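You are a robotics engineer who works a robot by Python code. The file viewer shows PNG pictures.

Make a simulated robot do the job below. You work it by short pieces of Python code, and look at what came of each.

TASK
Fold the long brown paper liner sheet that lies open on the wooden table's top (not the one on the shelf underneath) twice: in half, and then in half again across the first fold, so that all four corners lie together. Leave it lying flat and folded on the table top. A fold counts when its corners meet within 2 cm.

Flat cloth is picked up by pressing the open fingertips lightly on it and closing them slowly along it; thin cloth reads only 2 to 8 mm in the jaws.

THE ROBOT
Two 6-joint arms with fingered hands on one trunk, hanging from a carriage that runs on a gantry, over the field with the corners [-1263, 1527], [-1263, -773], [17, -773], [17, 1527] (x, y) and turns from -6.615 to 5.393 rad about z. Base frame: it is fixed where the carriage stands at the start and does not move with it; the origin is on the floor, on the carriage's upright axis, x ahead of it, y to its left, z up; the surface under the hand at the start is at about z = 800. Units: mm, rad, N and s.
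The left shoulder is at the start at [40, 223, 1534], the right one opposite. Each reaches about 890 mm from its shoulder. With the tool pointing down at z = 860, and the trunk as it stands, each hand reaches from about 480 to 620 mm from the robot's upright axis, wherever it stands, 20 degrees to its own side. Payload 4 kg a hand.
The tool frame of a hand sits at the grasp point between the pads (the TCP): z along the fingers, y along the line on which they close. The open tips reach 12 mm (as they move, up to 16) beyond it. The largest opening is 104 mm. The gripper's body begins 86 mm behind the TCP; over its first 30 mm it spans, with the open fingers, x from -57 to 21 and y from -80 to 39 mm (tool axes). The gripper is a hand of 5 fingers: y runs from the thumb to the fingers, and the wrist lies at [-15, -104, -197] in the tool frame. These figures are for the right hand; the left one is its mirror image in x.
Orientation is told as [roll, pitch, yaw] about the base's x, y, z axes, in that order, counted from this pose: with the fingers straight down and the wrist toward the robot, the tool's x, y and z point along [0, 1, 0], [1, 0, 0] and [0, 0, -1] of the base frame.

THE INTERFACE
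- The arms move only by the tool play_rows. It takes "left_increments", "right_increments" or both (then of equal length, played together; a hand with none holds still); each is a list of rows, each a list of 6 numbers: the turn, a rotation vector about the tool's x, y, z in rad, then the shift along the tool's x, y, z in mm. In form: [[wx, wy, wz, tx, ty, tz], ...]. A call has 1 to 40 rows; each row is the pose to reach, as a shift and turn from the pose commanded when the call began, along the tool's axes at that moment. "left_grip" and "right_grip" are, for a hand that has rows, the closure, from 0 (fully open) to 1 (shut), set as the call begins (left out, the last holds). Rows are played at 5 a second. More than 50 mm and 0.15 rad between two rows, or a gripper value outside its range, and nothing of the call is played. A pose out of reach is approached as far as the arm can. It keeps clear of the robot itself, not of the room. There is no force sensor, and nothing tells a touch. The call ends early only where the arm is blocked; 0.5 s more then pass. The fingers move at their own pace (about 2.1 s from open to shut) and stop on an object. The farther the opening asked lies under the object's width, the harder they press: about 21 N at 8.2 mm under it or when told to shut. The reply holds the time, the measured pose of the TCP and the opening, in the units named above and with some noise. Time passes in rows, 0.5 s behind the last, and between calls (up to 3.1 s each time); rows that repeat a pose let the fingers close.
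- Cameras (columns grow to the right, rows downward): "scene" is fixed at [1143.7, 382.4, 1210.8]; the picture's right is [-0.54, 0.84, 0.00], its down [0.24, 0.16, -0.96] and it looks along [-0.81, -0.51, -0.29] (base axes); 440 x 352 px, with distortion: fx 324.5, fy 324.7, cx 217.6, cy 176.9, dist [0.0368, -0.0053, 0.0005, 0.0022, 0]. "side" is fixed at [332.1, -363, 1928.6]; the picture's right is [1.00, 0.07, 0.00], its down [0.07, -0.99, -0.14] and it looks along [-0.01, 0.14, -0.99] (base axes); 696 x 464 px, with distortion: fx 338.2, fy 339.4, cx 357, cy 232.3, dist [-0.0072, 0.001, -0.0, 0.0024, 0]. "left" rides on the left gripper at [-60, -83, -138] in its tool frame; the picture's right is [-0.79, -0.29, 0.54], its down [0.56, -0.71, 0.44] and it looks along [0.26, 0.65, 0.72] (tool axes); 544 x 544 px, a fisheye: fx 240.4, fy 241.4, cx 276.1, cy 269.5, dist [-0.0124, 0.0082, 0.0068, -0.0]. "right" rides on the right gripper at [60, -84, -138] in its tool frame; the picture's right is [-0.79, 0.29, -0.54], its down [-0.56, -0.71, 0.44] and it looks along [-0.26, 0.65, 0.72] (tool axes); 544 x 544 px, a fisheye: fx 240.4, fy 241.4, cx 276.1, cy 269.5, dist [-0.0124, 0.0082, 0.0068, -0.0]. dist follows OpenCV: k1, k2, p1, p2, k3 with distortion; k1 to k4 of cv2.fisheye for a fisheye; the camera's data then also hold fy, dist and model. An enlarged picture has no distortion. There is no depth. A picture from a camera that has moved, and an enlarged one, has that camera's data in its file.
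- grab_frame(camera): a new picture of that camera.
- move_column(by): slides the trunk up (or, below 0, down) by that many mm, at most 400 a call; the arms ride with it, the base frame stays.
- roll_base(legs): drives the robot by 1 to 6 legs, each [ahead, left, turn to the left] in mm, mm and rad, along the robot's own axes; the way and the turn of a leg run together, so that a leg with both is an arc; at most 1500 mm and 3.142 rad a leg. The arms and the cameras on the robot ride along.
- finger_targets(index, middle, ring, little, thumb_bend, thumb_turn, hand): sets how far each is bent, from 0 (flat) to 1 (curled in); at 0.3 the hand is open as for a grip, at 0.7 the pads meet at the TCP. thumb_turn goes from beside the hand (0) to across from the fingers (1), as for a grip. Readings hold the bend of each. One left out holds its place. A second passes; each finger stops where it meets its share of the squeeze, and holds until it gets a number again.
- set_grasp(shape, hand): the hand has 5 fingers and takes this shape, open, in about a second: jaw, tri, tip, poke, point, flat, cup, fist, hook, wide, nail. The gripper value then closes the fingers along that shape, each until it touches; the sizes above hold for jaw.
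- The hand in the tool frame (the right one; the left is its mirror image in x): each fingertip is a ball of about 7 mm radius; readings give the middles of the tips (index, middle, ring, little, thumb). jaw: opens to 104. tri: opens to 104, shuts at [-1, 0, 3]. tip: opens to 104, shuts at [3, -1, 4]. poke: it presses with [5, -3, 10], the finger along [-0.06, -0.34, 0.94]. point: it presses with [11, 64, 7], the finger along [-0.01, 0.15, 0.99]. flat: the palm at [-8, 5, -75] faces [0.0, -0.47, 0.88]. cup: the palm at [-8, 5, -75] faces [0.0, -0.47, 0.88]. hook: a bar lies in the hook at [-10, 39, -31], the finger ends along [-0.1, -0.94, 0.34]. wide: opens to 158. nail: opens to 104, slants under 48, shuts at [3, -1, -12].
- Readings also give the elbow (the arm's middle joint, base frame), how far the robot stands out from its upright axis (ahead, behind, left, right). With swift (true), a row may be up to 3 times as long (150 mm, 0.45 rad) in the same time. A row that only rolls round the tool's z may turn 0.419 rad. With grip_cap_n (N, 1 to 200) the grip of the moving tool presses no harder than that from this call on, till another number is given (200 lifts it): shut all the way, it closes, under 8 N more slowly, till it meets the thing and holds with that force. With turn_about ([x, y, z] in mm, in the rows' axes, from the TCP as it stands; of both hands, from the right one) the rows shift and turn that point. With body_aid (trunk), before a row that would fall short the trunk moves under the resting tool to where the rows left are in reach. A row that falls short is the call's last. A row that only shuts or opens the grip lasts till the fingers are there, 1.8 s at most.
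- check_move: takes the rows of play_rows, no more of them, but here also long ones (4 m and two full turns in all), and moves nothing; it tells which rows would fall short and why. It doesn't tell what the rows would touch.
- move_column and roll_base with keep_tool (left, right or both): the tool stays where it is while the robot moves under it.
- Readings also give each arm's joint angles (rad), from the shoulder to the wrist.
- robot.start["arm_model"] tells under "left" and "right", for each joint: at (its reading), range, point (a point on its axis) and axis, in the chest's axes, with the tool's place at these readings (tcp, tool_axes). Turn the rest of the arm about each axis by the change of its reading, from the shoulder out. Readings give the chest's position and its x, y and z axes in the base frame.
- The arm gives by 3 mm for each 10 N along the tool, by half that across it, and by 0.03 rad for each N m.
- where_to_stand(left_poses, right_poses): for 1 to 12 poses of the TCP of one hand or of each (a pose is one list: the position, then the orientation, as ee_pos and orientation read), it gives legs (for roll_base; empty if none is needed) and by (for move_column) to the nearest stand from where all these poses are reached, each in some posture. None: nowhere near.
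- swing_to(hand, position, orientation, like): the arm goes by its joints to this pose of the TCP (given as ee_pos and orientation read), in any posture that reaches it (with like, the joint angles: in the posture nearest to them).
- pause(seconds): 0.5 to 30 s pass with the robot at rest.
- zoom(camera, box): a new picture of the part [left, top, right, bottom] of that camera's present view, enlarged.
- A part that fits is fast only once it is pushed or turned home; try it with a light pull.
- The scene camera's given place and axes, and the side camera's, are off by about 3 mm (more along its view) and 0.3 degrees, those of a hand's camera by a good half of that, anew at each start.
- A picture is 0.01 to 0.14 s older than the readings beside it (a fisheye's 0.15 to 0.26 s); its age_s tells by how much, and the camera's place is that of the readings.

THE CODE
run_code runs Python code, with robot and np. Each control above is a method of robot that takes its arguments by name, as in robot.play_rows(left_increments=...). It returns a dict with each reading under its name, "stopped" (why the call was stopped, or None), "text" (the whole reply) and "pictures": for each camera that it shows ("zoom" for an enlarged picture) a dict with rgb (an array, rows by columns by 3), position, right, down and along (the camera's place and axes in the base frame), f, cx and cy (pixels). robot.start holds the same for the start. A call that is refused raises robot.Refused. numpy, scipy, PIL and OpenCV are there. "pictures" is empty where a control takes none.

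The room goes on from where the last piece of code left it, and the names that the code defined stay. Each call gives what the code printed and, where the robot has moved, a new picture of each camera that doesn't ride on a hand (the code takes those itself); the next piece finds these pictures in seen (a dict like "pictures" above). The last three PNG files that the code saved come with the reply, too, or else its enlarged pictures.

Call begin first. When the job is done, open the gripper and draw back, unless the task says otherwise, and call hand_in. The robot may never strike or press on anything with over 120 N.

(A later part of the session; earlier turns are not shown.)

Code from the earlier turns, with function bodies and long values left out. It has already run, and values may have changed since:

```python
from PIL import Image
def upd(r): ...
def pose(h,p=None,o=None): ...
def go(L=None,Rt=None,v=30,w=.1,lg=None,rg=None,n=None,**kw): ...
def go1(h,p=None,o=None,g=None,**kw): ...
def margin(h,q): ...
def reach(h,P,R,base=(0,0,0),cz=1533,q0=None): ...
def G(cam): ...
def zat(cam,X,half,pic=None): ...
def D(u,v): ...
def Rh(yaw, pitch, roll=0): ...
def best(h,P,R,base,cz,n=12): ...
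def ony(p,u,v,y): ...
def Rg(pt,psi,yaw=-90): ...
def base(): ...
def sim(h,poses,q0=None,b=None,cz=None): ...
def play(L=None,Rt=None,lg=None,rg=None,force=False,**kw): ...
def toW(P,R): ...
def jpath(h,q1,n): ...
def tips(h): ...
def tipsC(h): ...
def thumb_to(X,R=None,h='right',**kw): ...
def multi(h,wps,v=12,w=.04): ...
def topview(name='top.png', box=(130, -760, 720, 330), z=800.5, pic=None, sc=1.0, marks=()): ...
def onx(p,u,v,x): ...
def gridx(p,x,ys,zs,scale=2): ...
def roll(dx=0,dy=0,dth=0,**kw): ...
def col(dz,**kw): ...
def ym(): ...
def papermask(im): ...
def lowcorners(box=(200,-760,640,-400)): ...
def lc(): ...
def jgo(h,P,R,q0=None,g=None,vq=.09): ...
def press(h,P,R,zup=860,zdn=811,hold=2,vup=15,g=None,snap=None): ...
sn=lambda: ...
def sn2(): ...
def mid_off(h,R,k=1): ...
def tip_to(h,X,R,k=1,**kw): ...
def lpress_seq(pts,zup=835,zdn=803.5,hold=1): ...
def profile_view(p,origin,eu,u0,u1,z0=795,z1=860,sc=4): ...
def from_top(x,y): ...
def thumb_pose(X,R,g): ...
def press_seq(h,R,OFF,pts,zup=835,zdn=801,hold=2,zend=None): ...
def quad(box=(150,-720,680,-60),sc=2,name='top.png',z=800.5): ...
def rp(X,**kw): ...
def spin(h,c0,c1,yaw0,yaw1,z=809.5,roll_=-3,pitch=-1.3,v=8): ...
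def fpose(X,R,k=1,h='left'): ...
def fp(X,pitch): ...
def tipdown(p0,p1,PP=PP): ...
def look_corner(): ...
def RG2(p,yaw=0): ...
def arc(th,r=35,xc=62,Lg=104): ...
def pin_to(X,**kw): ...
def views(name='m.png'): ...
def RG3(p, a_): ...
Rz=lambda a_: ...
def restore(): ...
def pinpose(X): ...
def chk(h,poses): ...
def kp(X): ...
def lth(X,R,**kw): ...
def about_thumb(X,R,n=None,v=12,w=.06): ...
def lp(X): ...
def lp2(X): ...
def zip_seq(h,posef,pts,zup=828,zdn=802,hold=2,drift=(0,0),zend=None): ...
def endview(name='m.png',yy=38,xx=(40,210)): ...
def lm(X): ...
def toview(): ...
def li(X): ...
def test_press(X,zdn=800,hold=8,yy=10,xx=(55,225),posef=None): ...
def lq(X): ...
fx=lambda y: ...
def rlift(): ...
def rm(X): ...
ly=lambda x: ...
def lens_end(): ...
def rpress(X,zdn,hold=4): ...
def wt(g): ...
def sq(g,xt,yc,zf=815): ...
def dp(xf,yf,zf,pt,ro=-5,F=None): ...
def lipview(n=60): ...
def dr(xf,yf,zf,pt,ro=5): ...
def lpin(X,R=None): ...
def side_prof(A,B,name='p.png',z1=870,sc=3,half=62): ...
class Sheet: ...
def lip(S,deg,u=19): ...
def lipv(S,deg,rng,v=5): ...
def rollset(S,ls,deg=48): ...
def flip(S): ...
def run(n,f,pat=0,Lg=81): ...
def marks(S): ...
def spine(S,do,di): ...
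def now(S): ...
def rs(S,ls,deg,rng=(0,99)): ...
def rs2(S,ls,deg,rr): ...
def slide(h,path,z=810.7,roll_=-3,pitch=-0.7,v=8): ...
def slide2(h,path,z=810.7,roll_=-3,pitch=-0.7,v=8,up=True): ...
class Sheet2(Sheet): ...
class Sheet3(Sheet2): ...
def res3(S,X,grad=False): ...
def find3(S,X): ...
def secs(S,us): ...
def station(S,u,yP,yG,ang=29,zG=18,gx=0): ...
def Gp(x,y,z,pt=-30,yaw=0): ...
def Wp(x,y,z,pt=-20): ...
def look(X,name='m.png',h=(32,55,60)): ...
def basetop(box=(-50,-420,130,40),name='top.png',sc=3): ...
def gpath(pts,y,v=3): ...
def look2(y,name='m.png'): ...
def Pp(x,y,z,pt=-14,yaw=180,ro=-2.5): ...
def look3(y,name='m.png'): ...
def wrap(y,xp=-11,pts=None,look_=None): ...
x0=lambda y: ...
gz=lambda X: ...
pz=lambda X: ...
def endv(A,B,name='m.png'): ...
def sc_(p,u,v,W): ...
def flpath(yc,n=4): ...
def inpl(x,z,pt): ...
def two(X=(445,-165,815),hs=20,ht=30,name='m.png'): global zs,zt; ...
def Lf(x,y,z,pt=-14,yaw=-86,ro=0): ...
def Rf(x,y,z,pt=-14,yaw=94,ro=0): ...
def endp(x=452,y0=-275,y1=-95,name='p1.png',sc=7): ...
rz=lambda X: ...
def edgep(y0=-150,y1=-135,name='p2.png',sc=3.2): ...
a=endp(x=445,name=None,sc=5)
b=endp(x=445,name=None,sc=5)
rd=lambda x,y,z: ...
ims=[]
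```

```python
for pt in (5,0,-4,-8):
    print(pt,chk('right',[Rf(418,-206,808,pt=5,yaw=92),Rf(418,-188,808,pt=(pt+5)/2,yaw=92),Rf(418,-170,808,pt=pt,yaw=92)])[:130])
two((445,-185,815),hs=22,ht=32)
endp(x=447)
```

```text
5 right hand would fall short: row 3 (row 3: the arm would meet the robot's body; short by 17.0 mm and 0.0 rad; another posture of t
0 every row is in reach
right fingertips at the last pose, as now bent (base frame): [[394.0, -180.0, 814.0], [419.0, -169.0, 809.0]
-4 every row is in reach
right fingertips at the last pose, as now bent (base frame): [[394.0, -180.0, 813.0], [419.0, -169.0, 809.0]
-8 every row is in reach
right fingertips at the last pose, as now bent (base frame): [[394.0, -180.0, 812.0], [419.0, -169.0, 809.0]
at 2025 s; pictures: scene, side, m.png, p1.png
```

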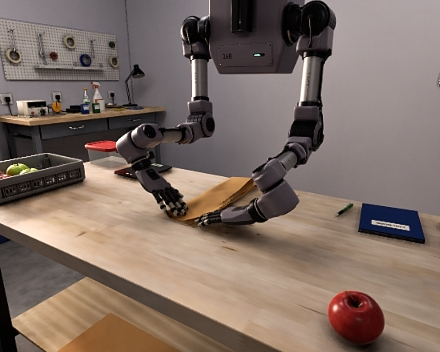

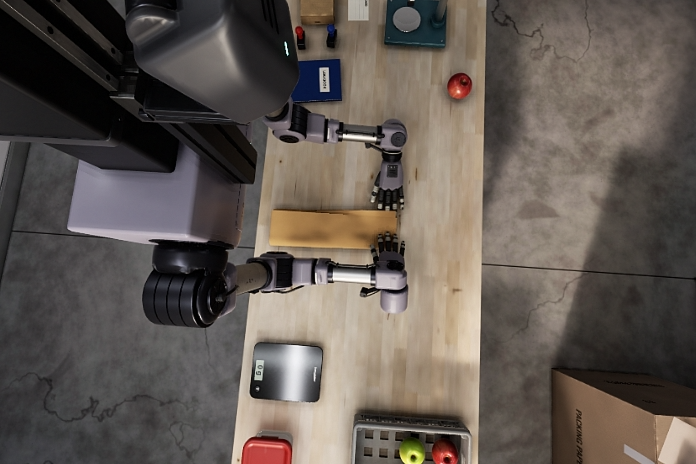

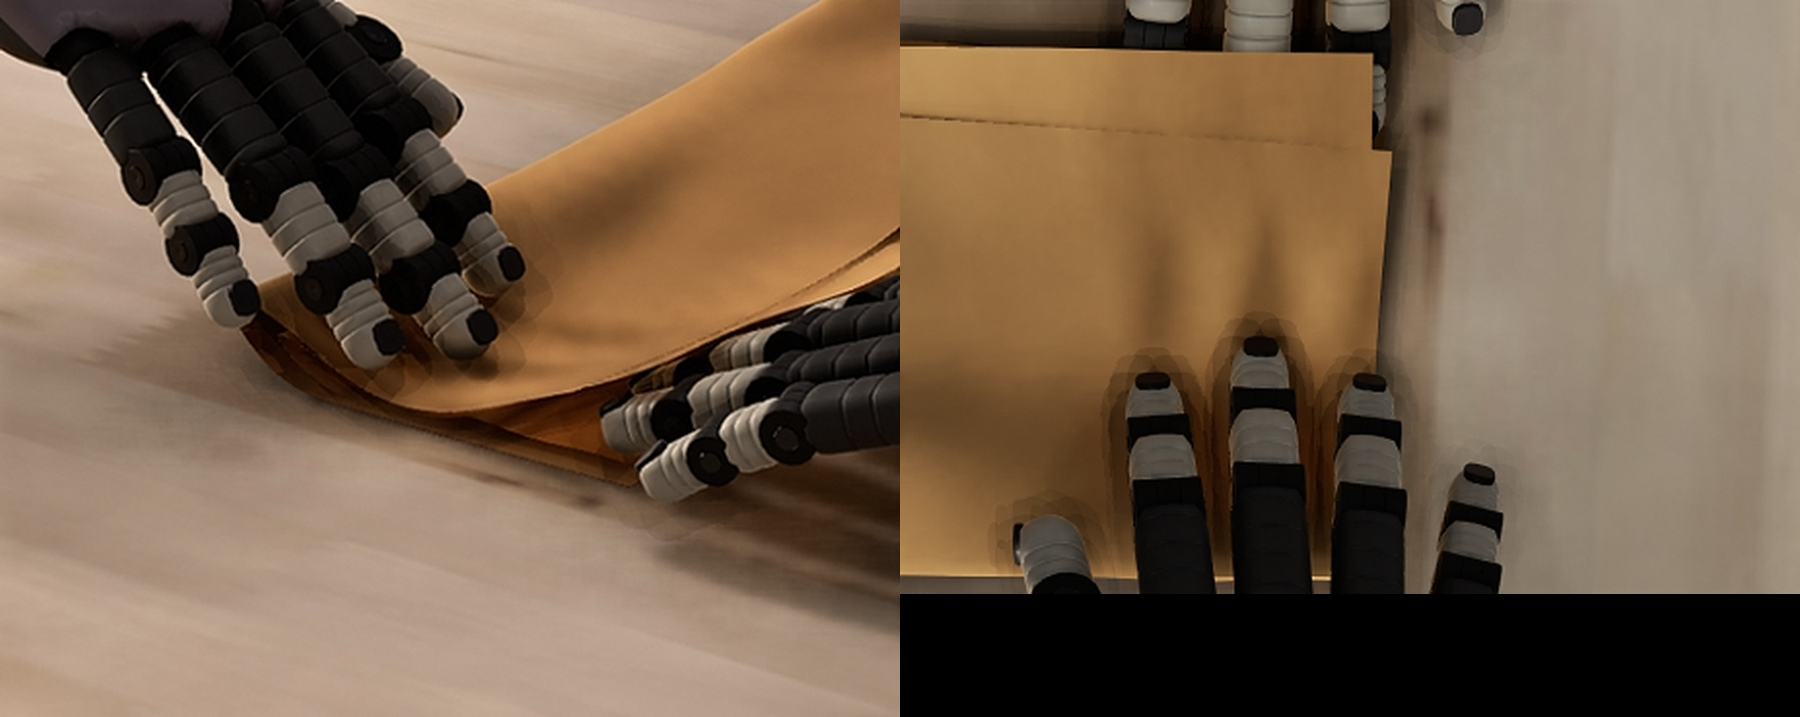

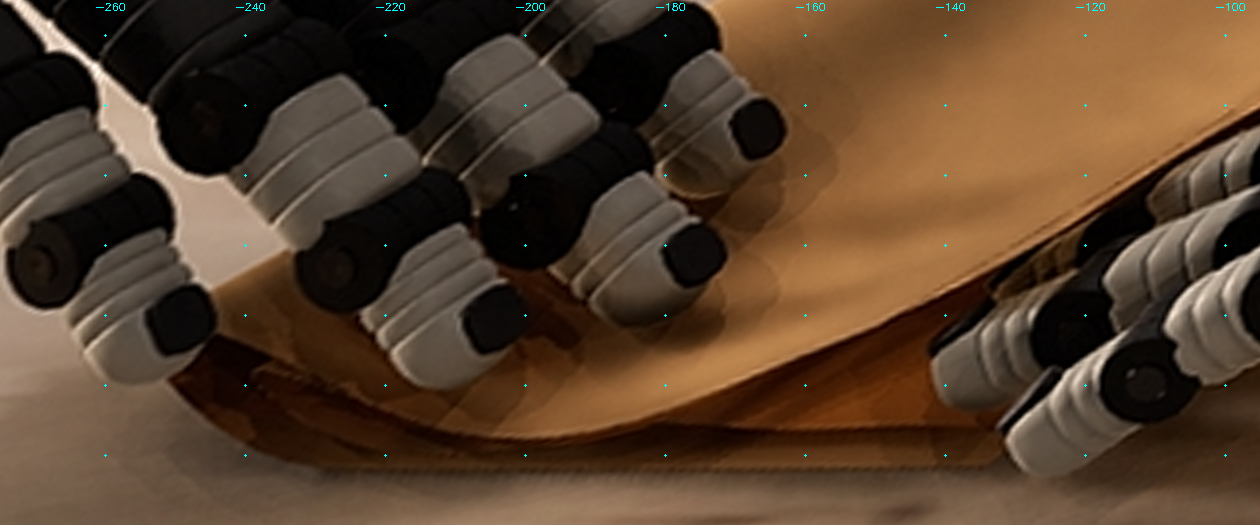

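```python
go1('right',*Rf(418,-206,807,pt=5,yaw=92),v=2)
ims=[]
for y,pt in ((-199,4),(-192,3),(-185,2)):
    go1('right',*Rf(418,y,807,pt=pt,yaw=92),v=2.5)
    ims.append(endp(x=447,name=None,sc=5))
    print(tips('right')[1].round(1),tips('left')[1].round(1))
Image.fromarray(np.vstack(ims)).save('p1.png')
two((445,-185,815),hs=22,ht=32)
```

```text
[ 419.2 -197.3  811.1] [ 414.9 -147.9  807.8]
[ 419.2 -191.   808.9] [ 414.9 -147.6  807.8]
[ 418.  -183.3  809.7] [ 415.  -147.8  807.7]
at 2030 s; pictures: scene, side, p1.png, m.png
```

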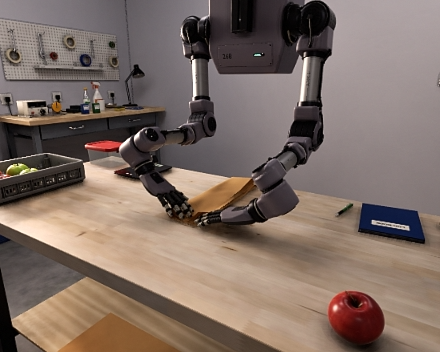

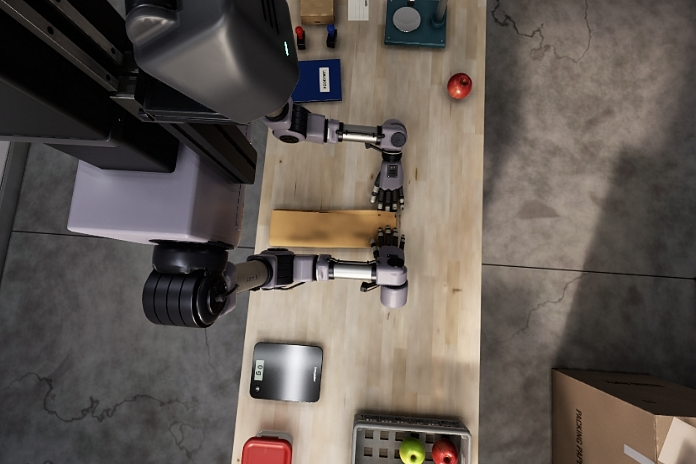

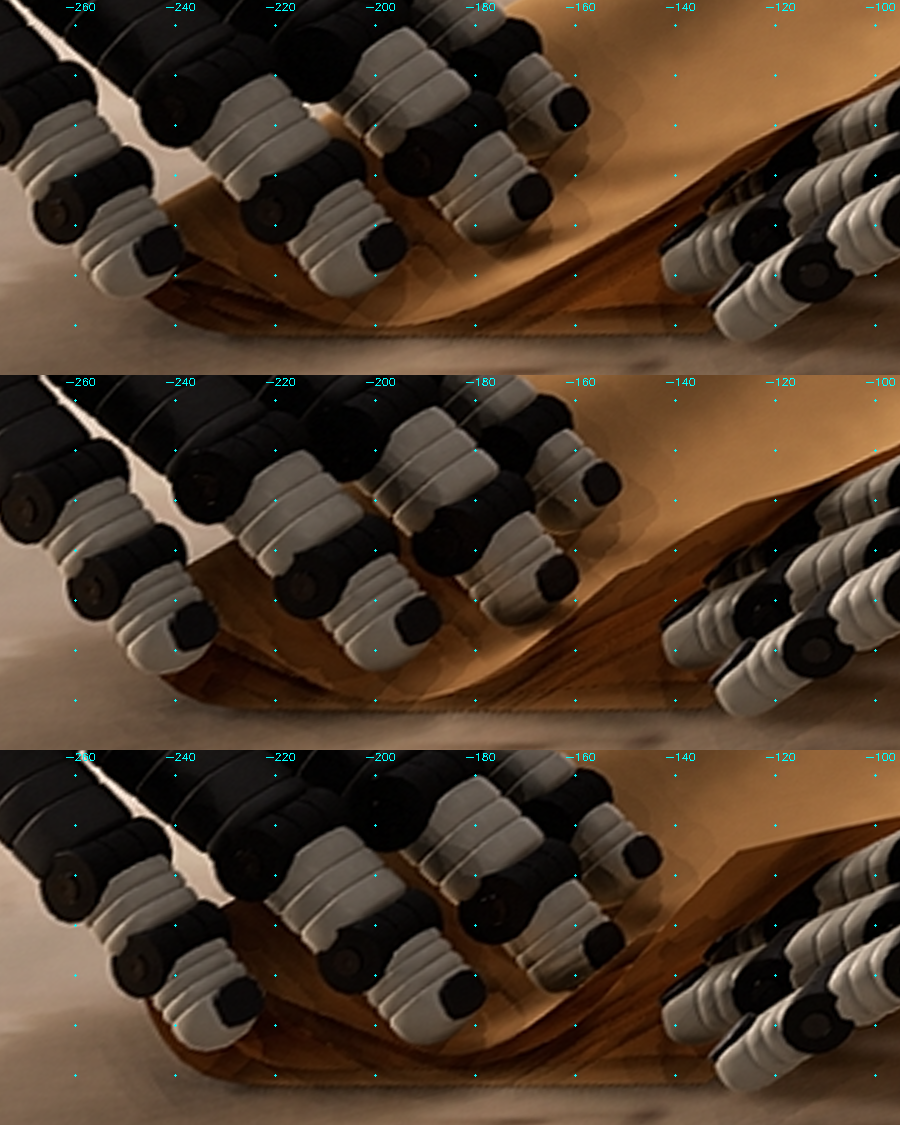

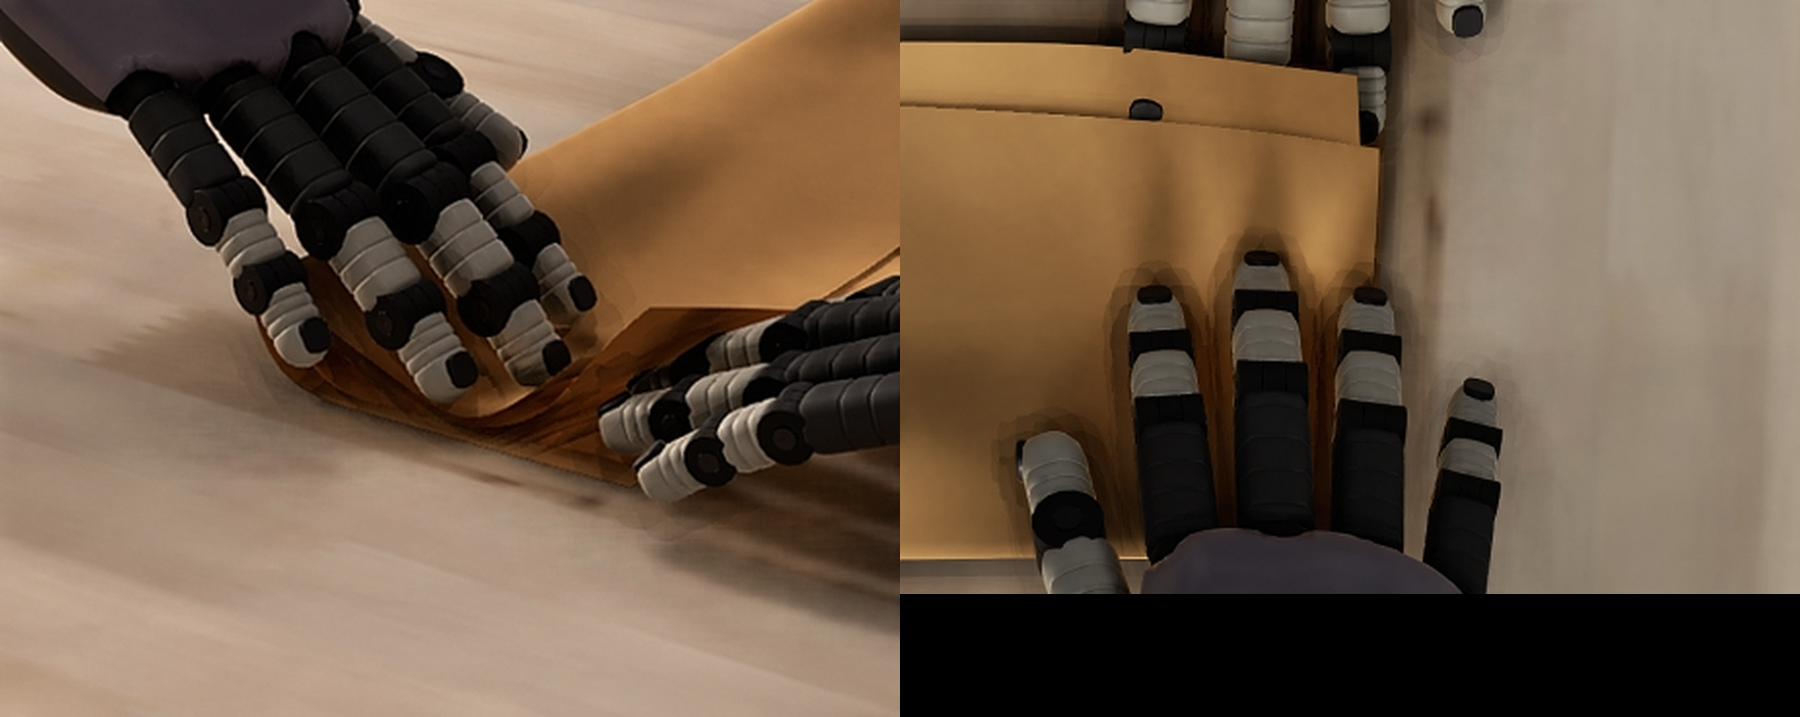

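```python
go1('right',*Rf(418,-190,818,pt=2,yaw=92),v=4)
a=endp(x=447,name=None,sc=5)
go1('right',*Rf(418,-200,835,pt=2,yaw=92),v=5)
b=endp(x=447,name=None,sc=5)
go1('right',*Rf(418,-270,880,pt=-4,yaw=92),v=15)
c=endp(x=447,name=None,sc=5)
Image.fromarray(np.vstack([a,b,c])).save('p1.png')
two((445,-185,815),hs=22,ht=32)
```

```text
at 2034 s; pictures: scene, side, p1.png, m.png
```

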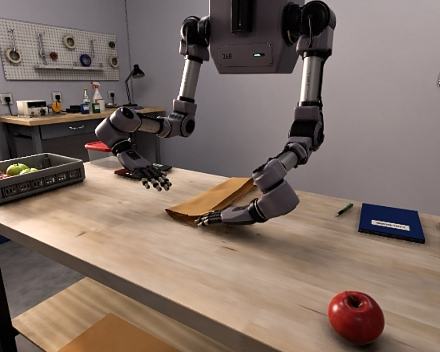

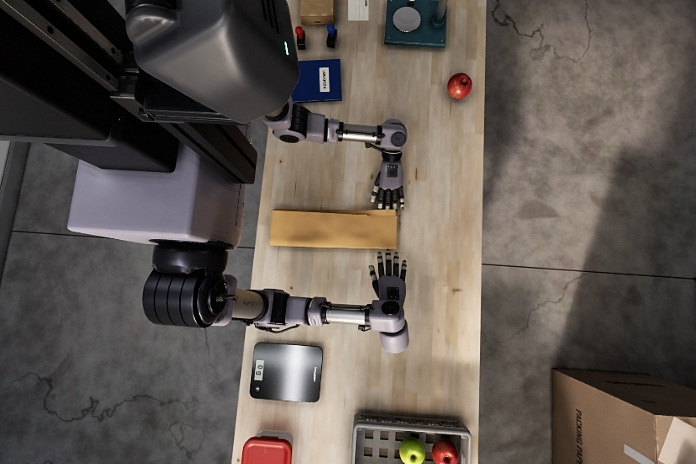

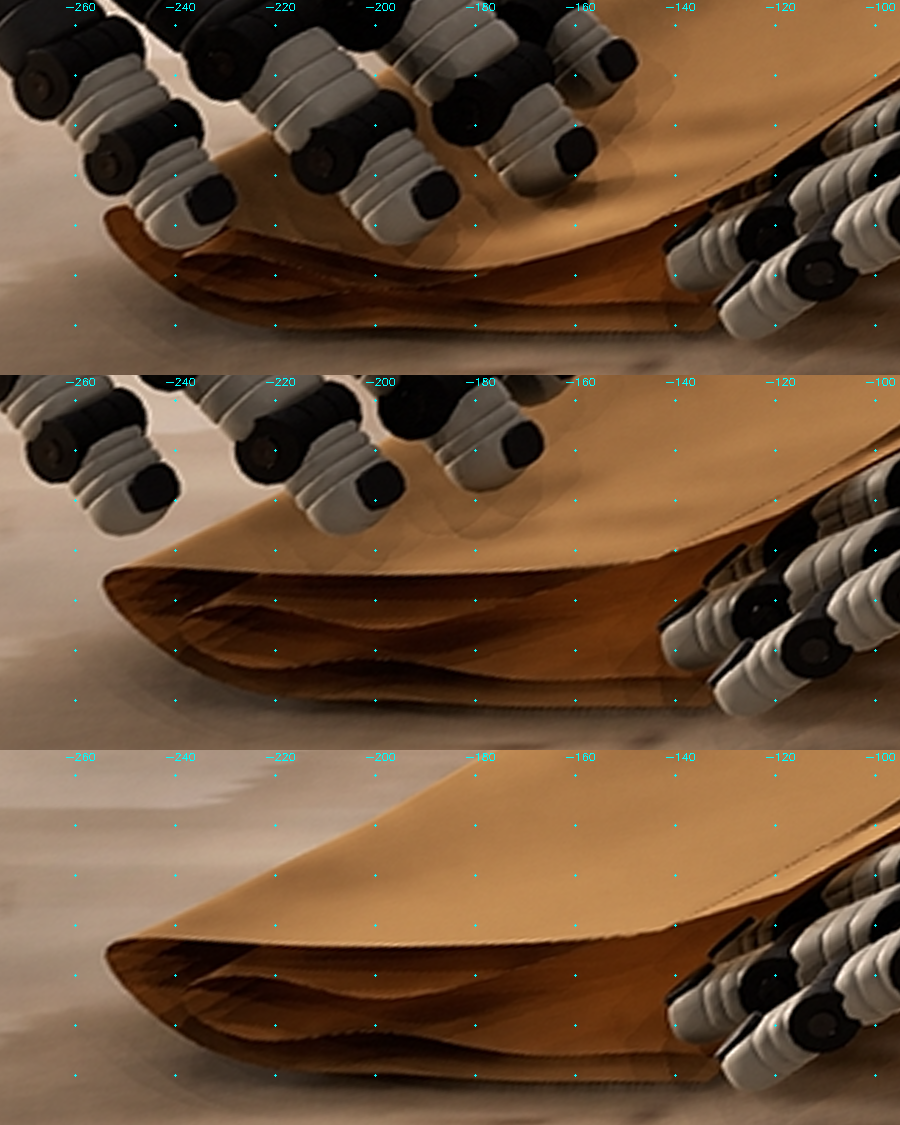

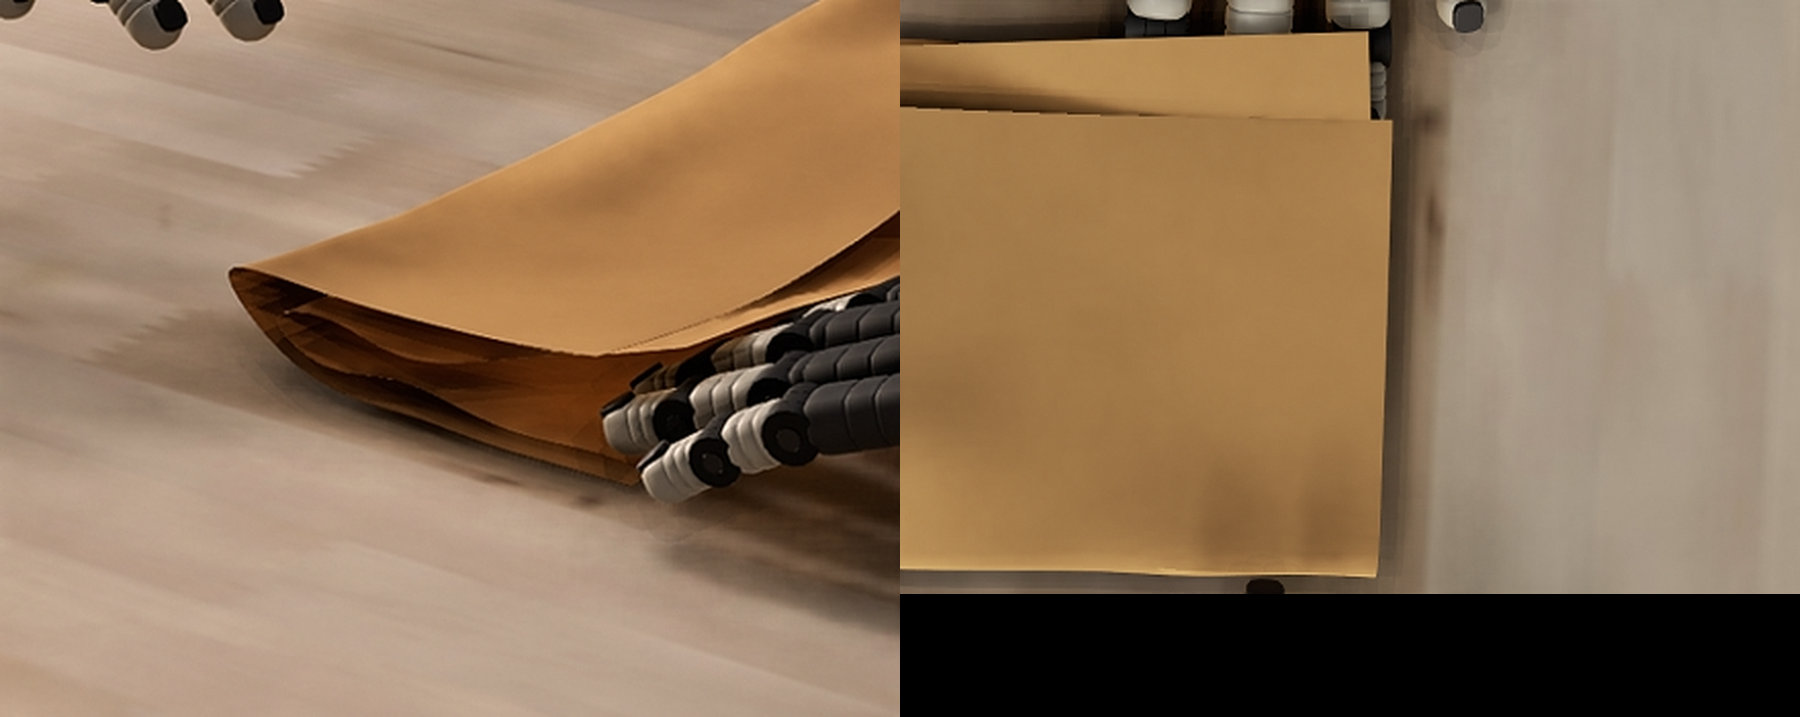

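```python
go1('left',*Lf(414,-147,814,yaw=-88),v=3)
a=endp(x=447,name=None,sc=5)
go1('left',*Lf(416,-125,815,yaw=-88),v=4)
b=endp(x=447,name=None,sc=5)
go1('left',*Lf(416,-90,817,yaw=-88),v=6)
go1('left',*Lf(416,-40,850,yaw=-88),v=20)
c=endp(x=447,name=None,sc=5)
Image.fromarray(np.vstack([a,b,c])).save('p1.png')
two((445,-185,815),hs=22,ht=32)
im,pa,pb=edgep()
```

```text
at 2040 s; pictures: scene, side, p1.png, m.png, p2.png
```

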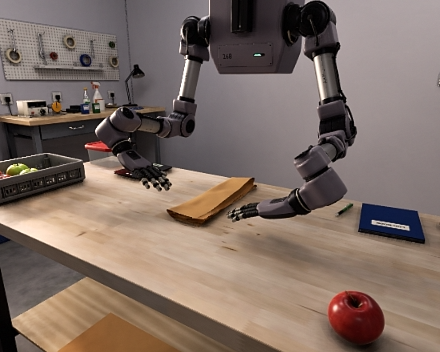

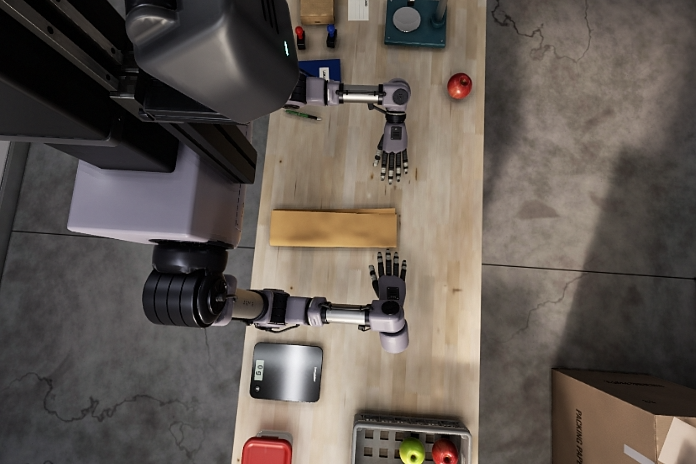

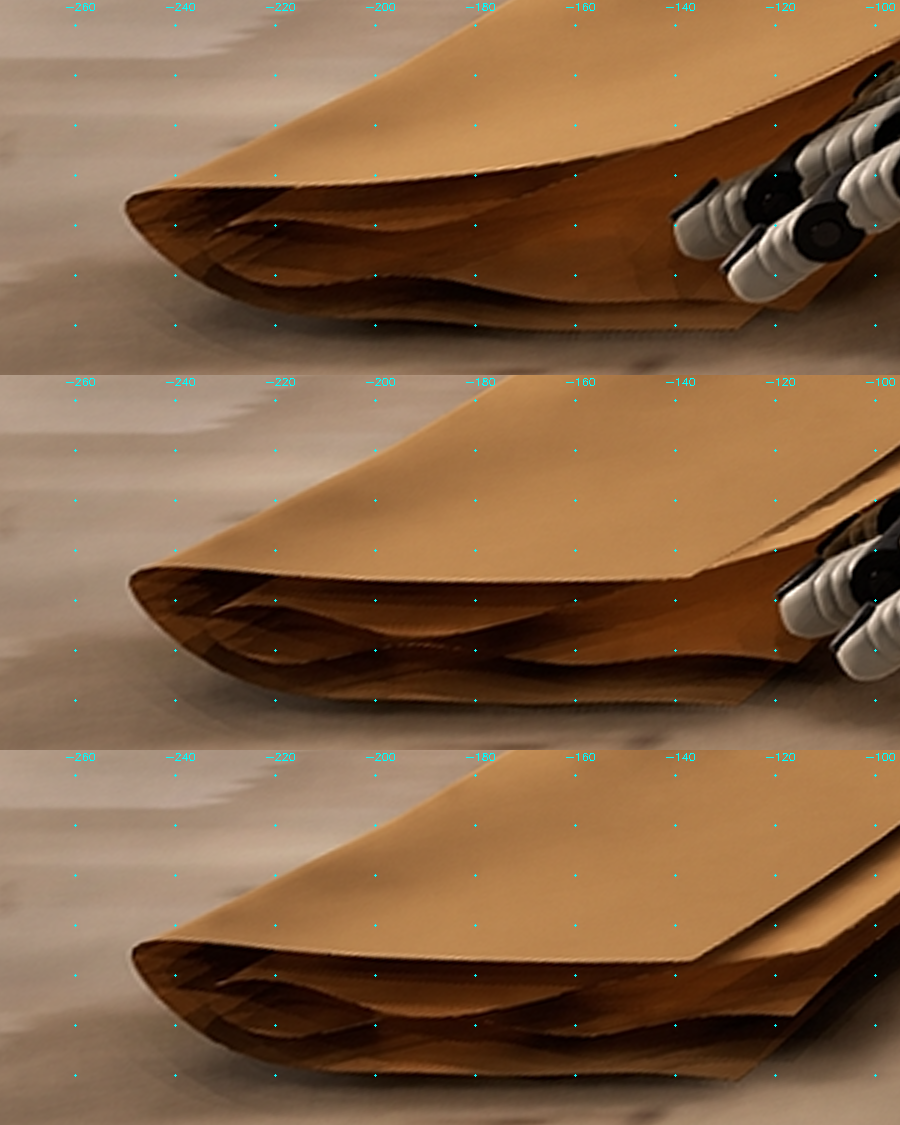

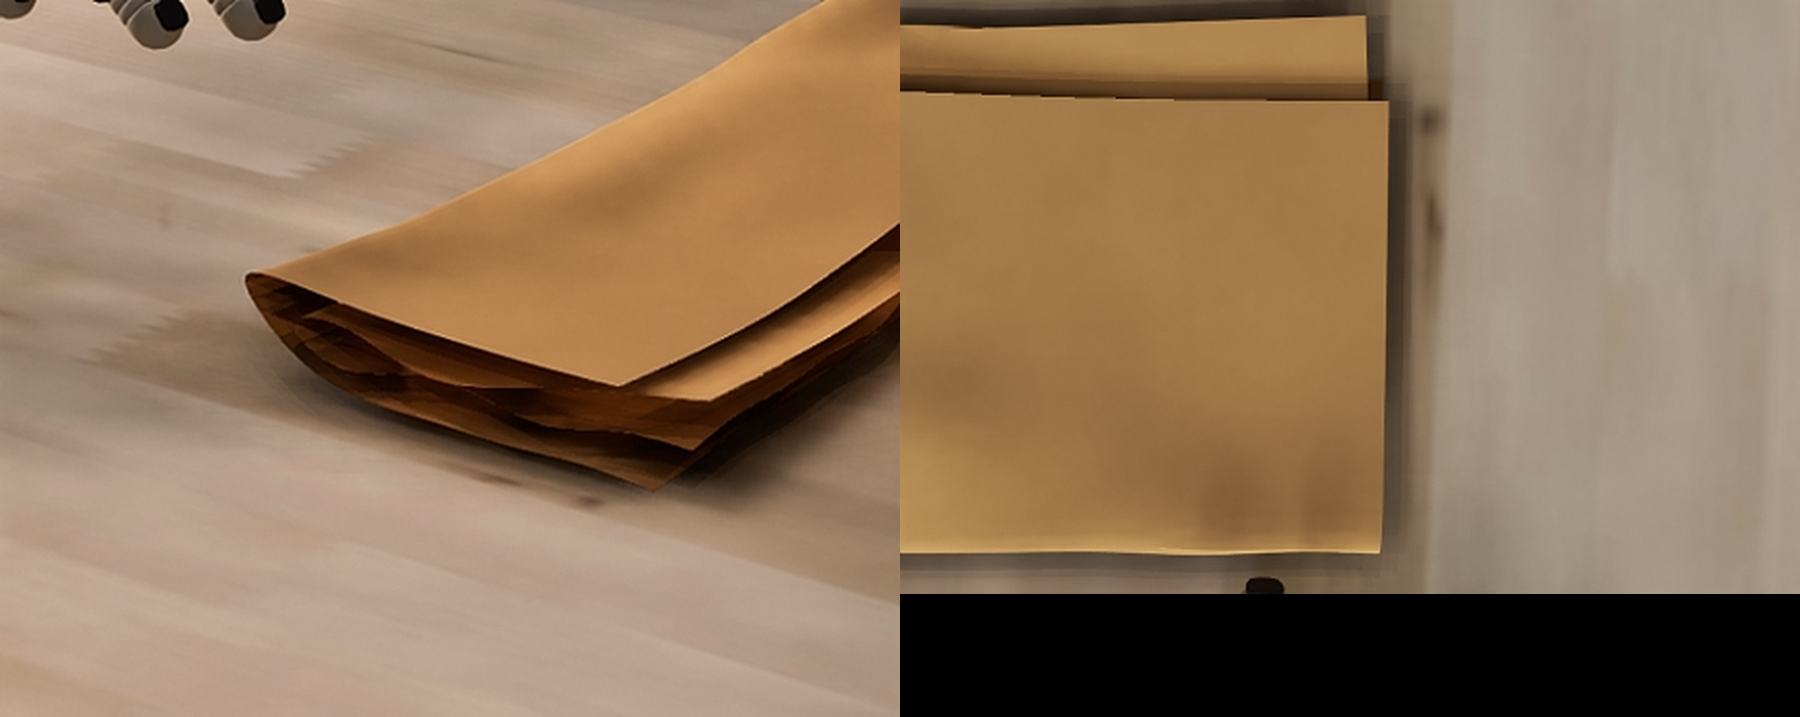

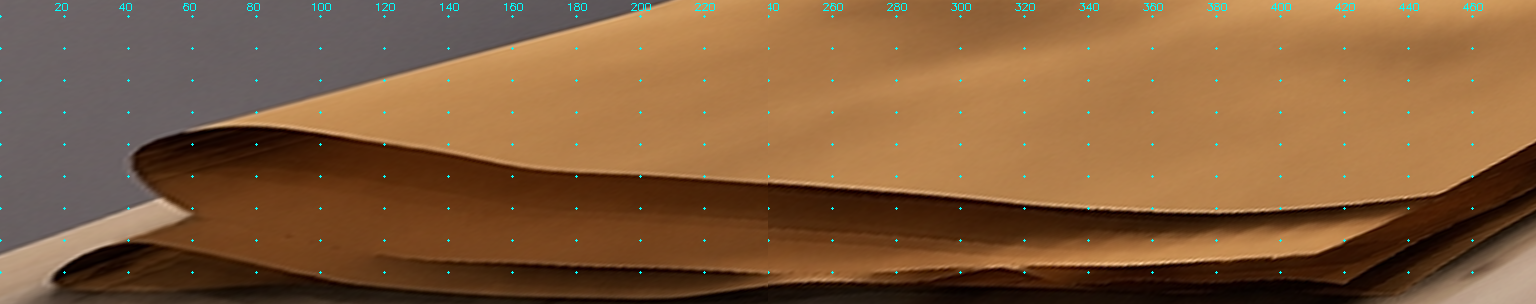

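```python
print(chk('left',[Lf(436,-100,815,yaw=-96),Lf(425,-205,815,yaw=-96),Lf(425,-205,803,yaw=-96)]))
go1('right',*rz((425,-275,824)),v=12)
go1('right',*rz((425,-258.5,823)),v=4)
go1('left',*Lf(436,-90,825,yaw=-94),v=20)
go1('left',*Lf(436,-100,815.5,yaw=-94),v=6)
go1('left',*Lf(436,-121,815.5,yaw=-94),v=4)
go1('left',*Lf(434,-124,824,yaw=-94),v=3)
a=endp(x=447,name=None,sc=5)
go1('left',*Lf(430,-142,821,yaw=-94),v=3)
b=endp(x=447,name=None,sc=5)
Image.fromarray(np.vstack([a,b])).save('p1.png')
two((425,-175,815),hs=24,ht=40)
print(tips('left').round(1));print(tips('right').round(1))
```

```text
every row is in reach
left fingertips at the last pose, as now bent (base frame): [[400.0, -192.0, 805.0], [424.0, -205.0, 802.0], [450.0, -199.0, 806.0], [476.0, -176.0, 810.0], [380.0, -145.0, 816.0]]
[[ 405.8 -129.5  822.1]
 [ 430.7 -144.1  819.1]
 [ 456.2 -135.6  822.4]
 [ 482.3 -112.6  827. ]
 [ 383.7  -84.2  833.5]]
[[ 401.5 -268.2  826.9]
 [ 426.5 -257.8  824.2]
 [ 451.3 -264.8  826.7]
 [ 476.2 -288.4  835.7]
 [ 378.9 -311.8  843.7]]
at 2050 s; pictures: scene, side, p1.png, m.png
```

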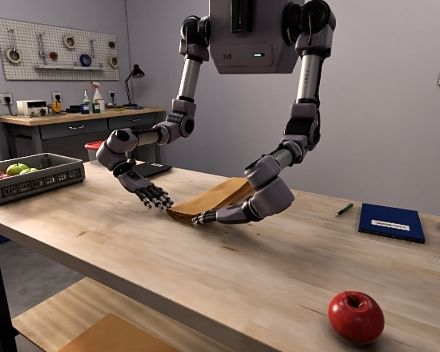

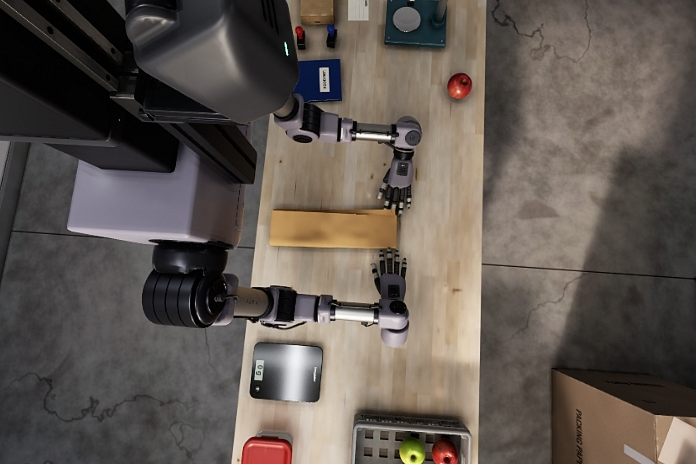

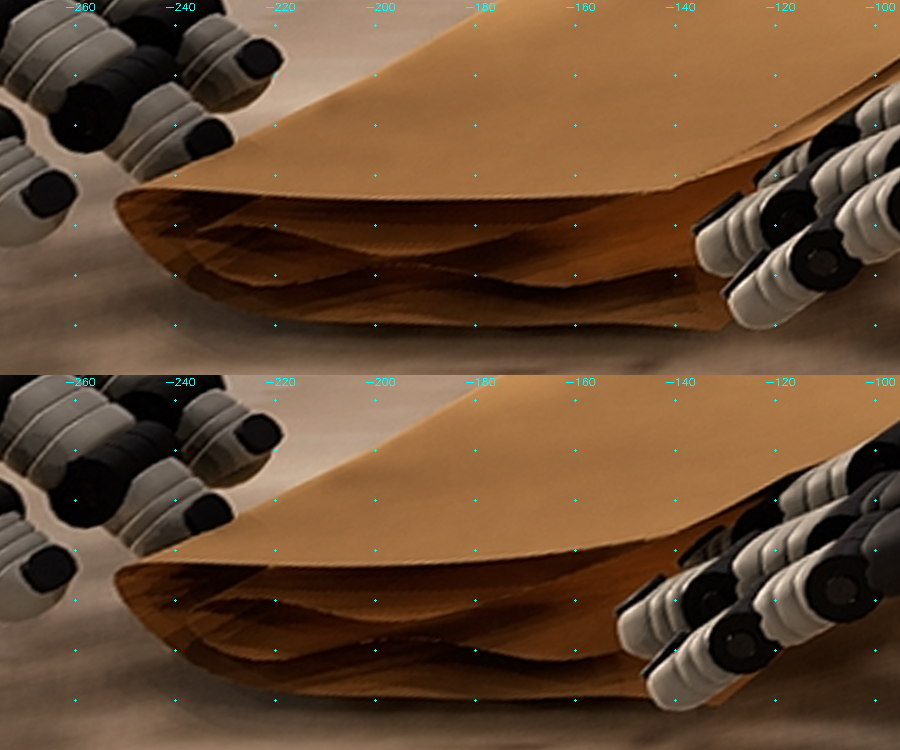

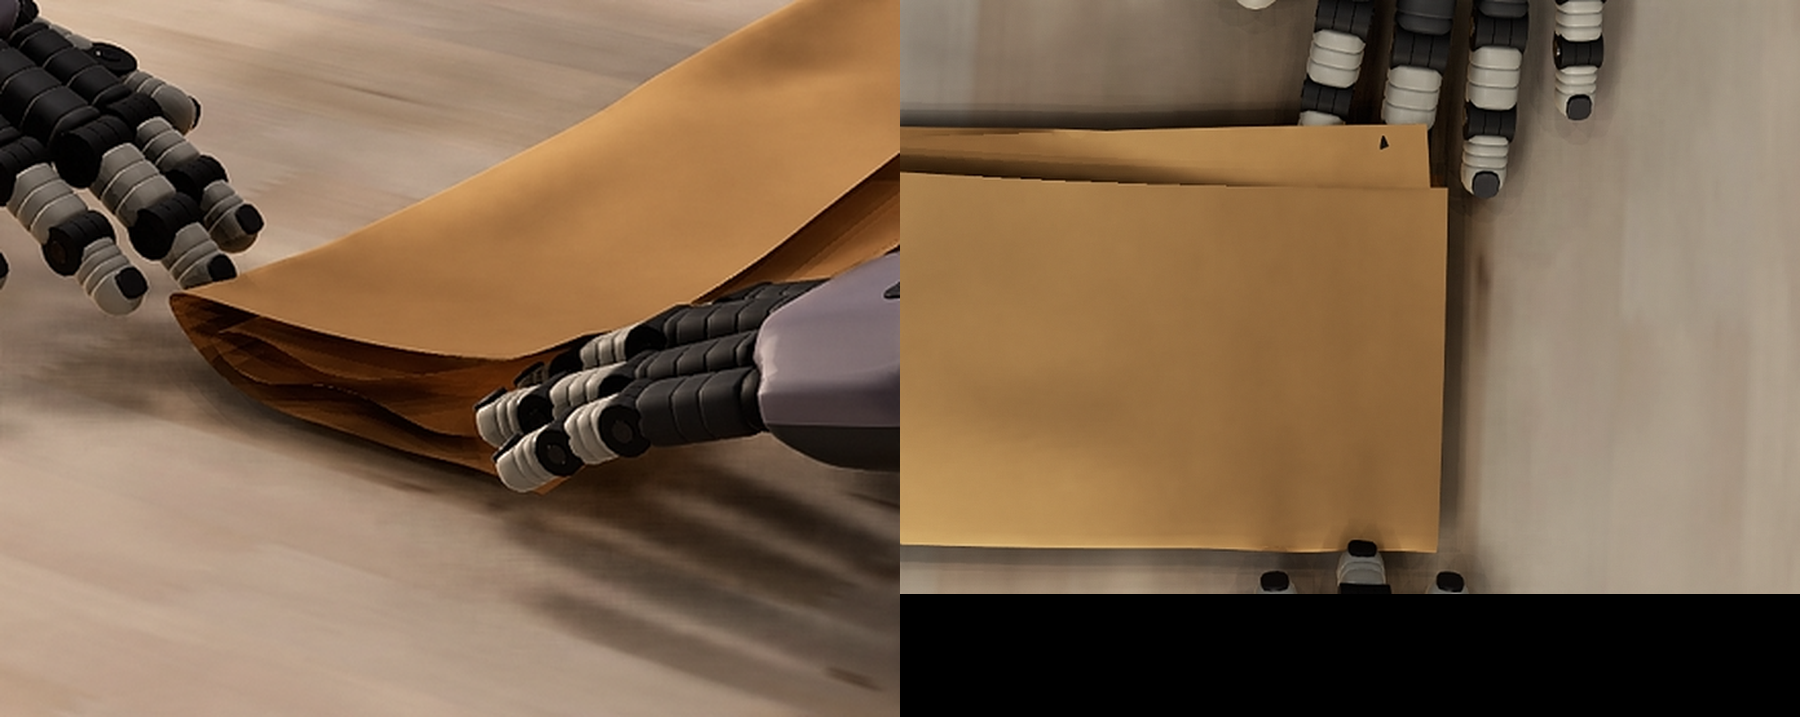

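```python
go1('left',*Lf(426,-162,820,yaw=-94),v=3)
a=endp(x=447,name=None,sc=5)
go1('left',*Lf(424,-180,819,yaw=-94),v=3)
b=endp(x=447,name=None,sc=5)
Image.fromarray(np.vstack([a,b])).save('p1.png')
two((425,-175,815),hs=24,ht=40)
print(tips('left').round(1))
```

```text
[[ 399.2 -167.5  820.7]
 [ 424.1 -182.1  817.7]
 [ 449.6 -173.6  821. ]
 [ 475.7 -150.6  825.6]
 [ 377.1 -122.2  832.1]]
at 2054 s; pictures: scene, side, p1.png, m.png
```

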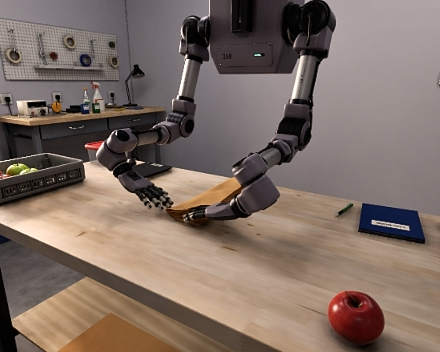

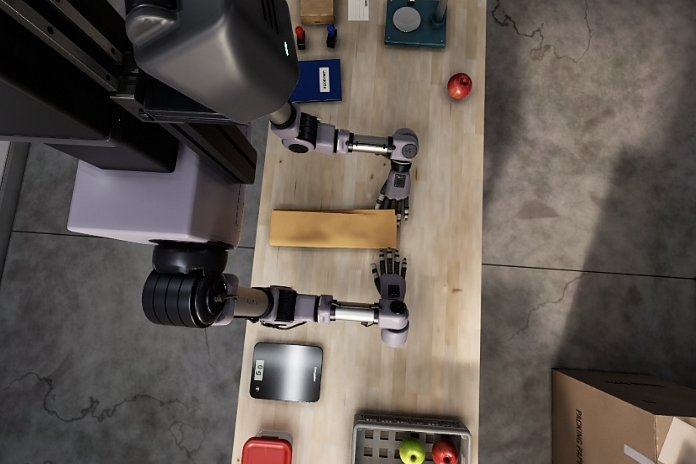

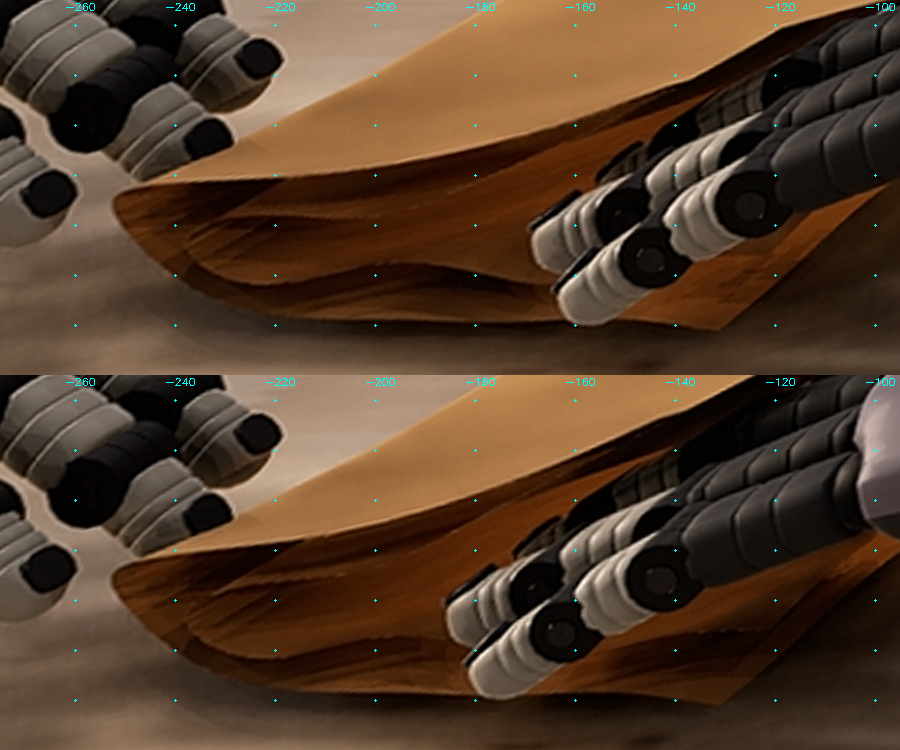

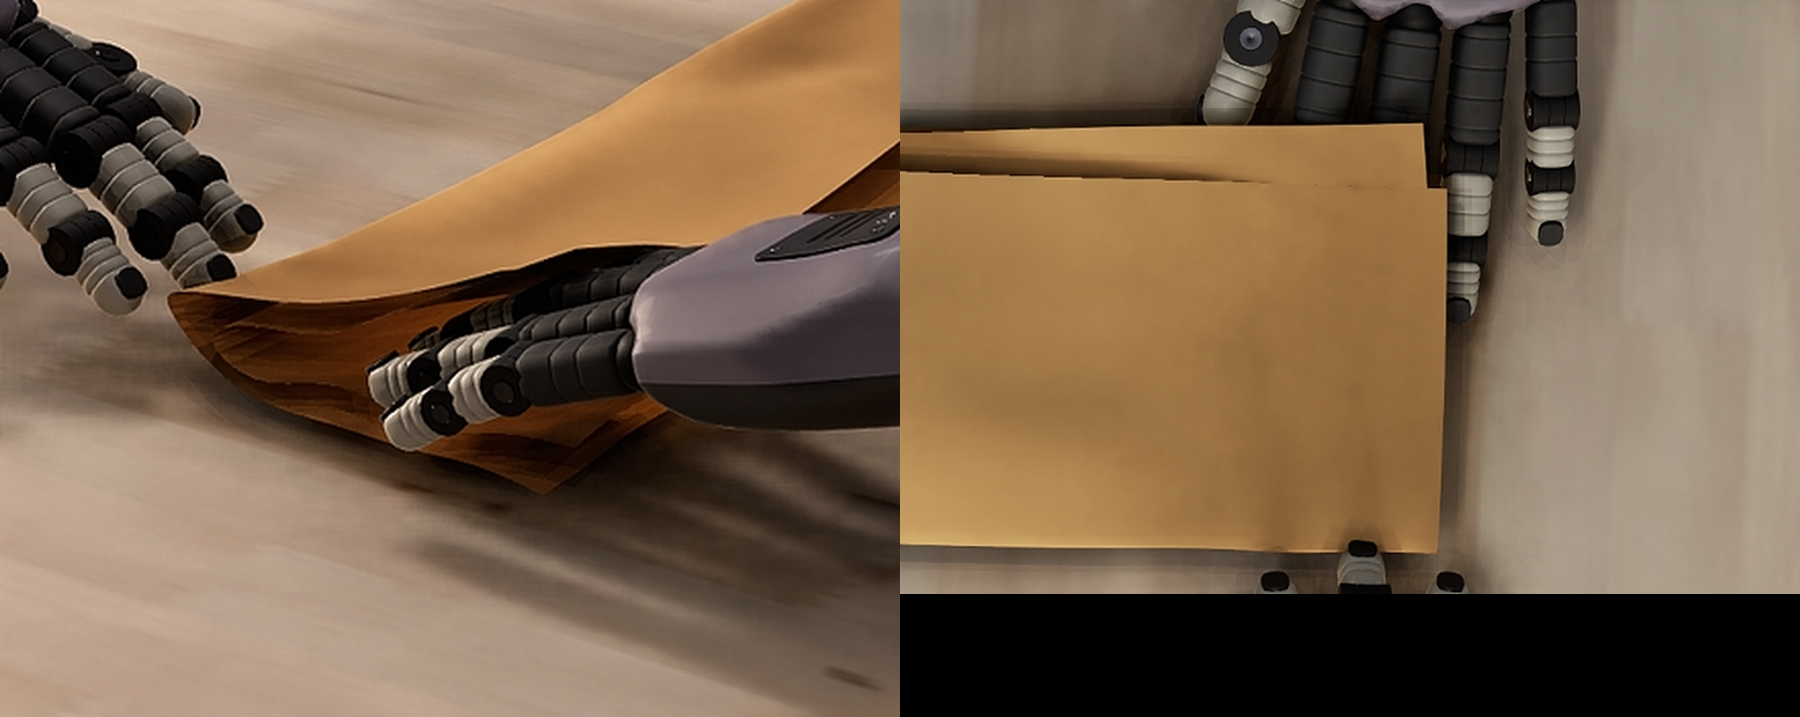

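```python
go1('left',*Lf(422,-188,815,yaw=-94),v=3)
go1('left',*Lf(421,-196,813.5,yaw=-94),v=2.5)
a=endp(x=447,name=None,sc=5)
go1('left',*Lf(420,-204,813,yaw=-94),v=2.5)
b=endp(x=447,name=None,sc=5)
Image.fromarray(np.vstack([a,b])).save('p1.png')
two((425,-175,815),hs=24,ht=40)
print(tips('left').round(1))
```

```text
[[ 395.7 -190.7  814.5]
 [ 420.6 -205.3  811.5]
 [ 446.1 -196.8  814.8]
 [ 472.2 -173.8  819.4]
 [ 373.6 -145.4  825.9]]
at 2058 s; pictures: scene, side, p1.png, m.png
```

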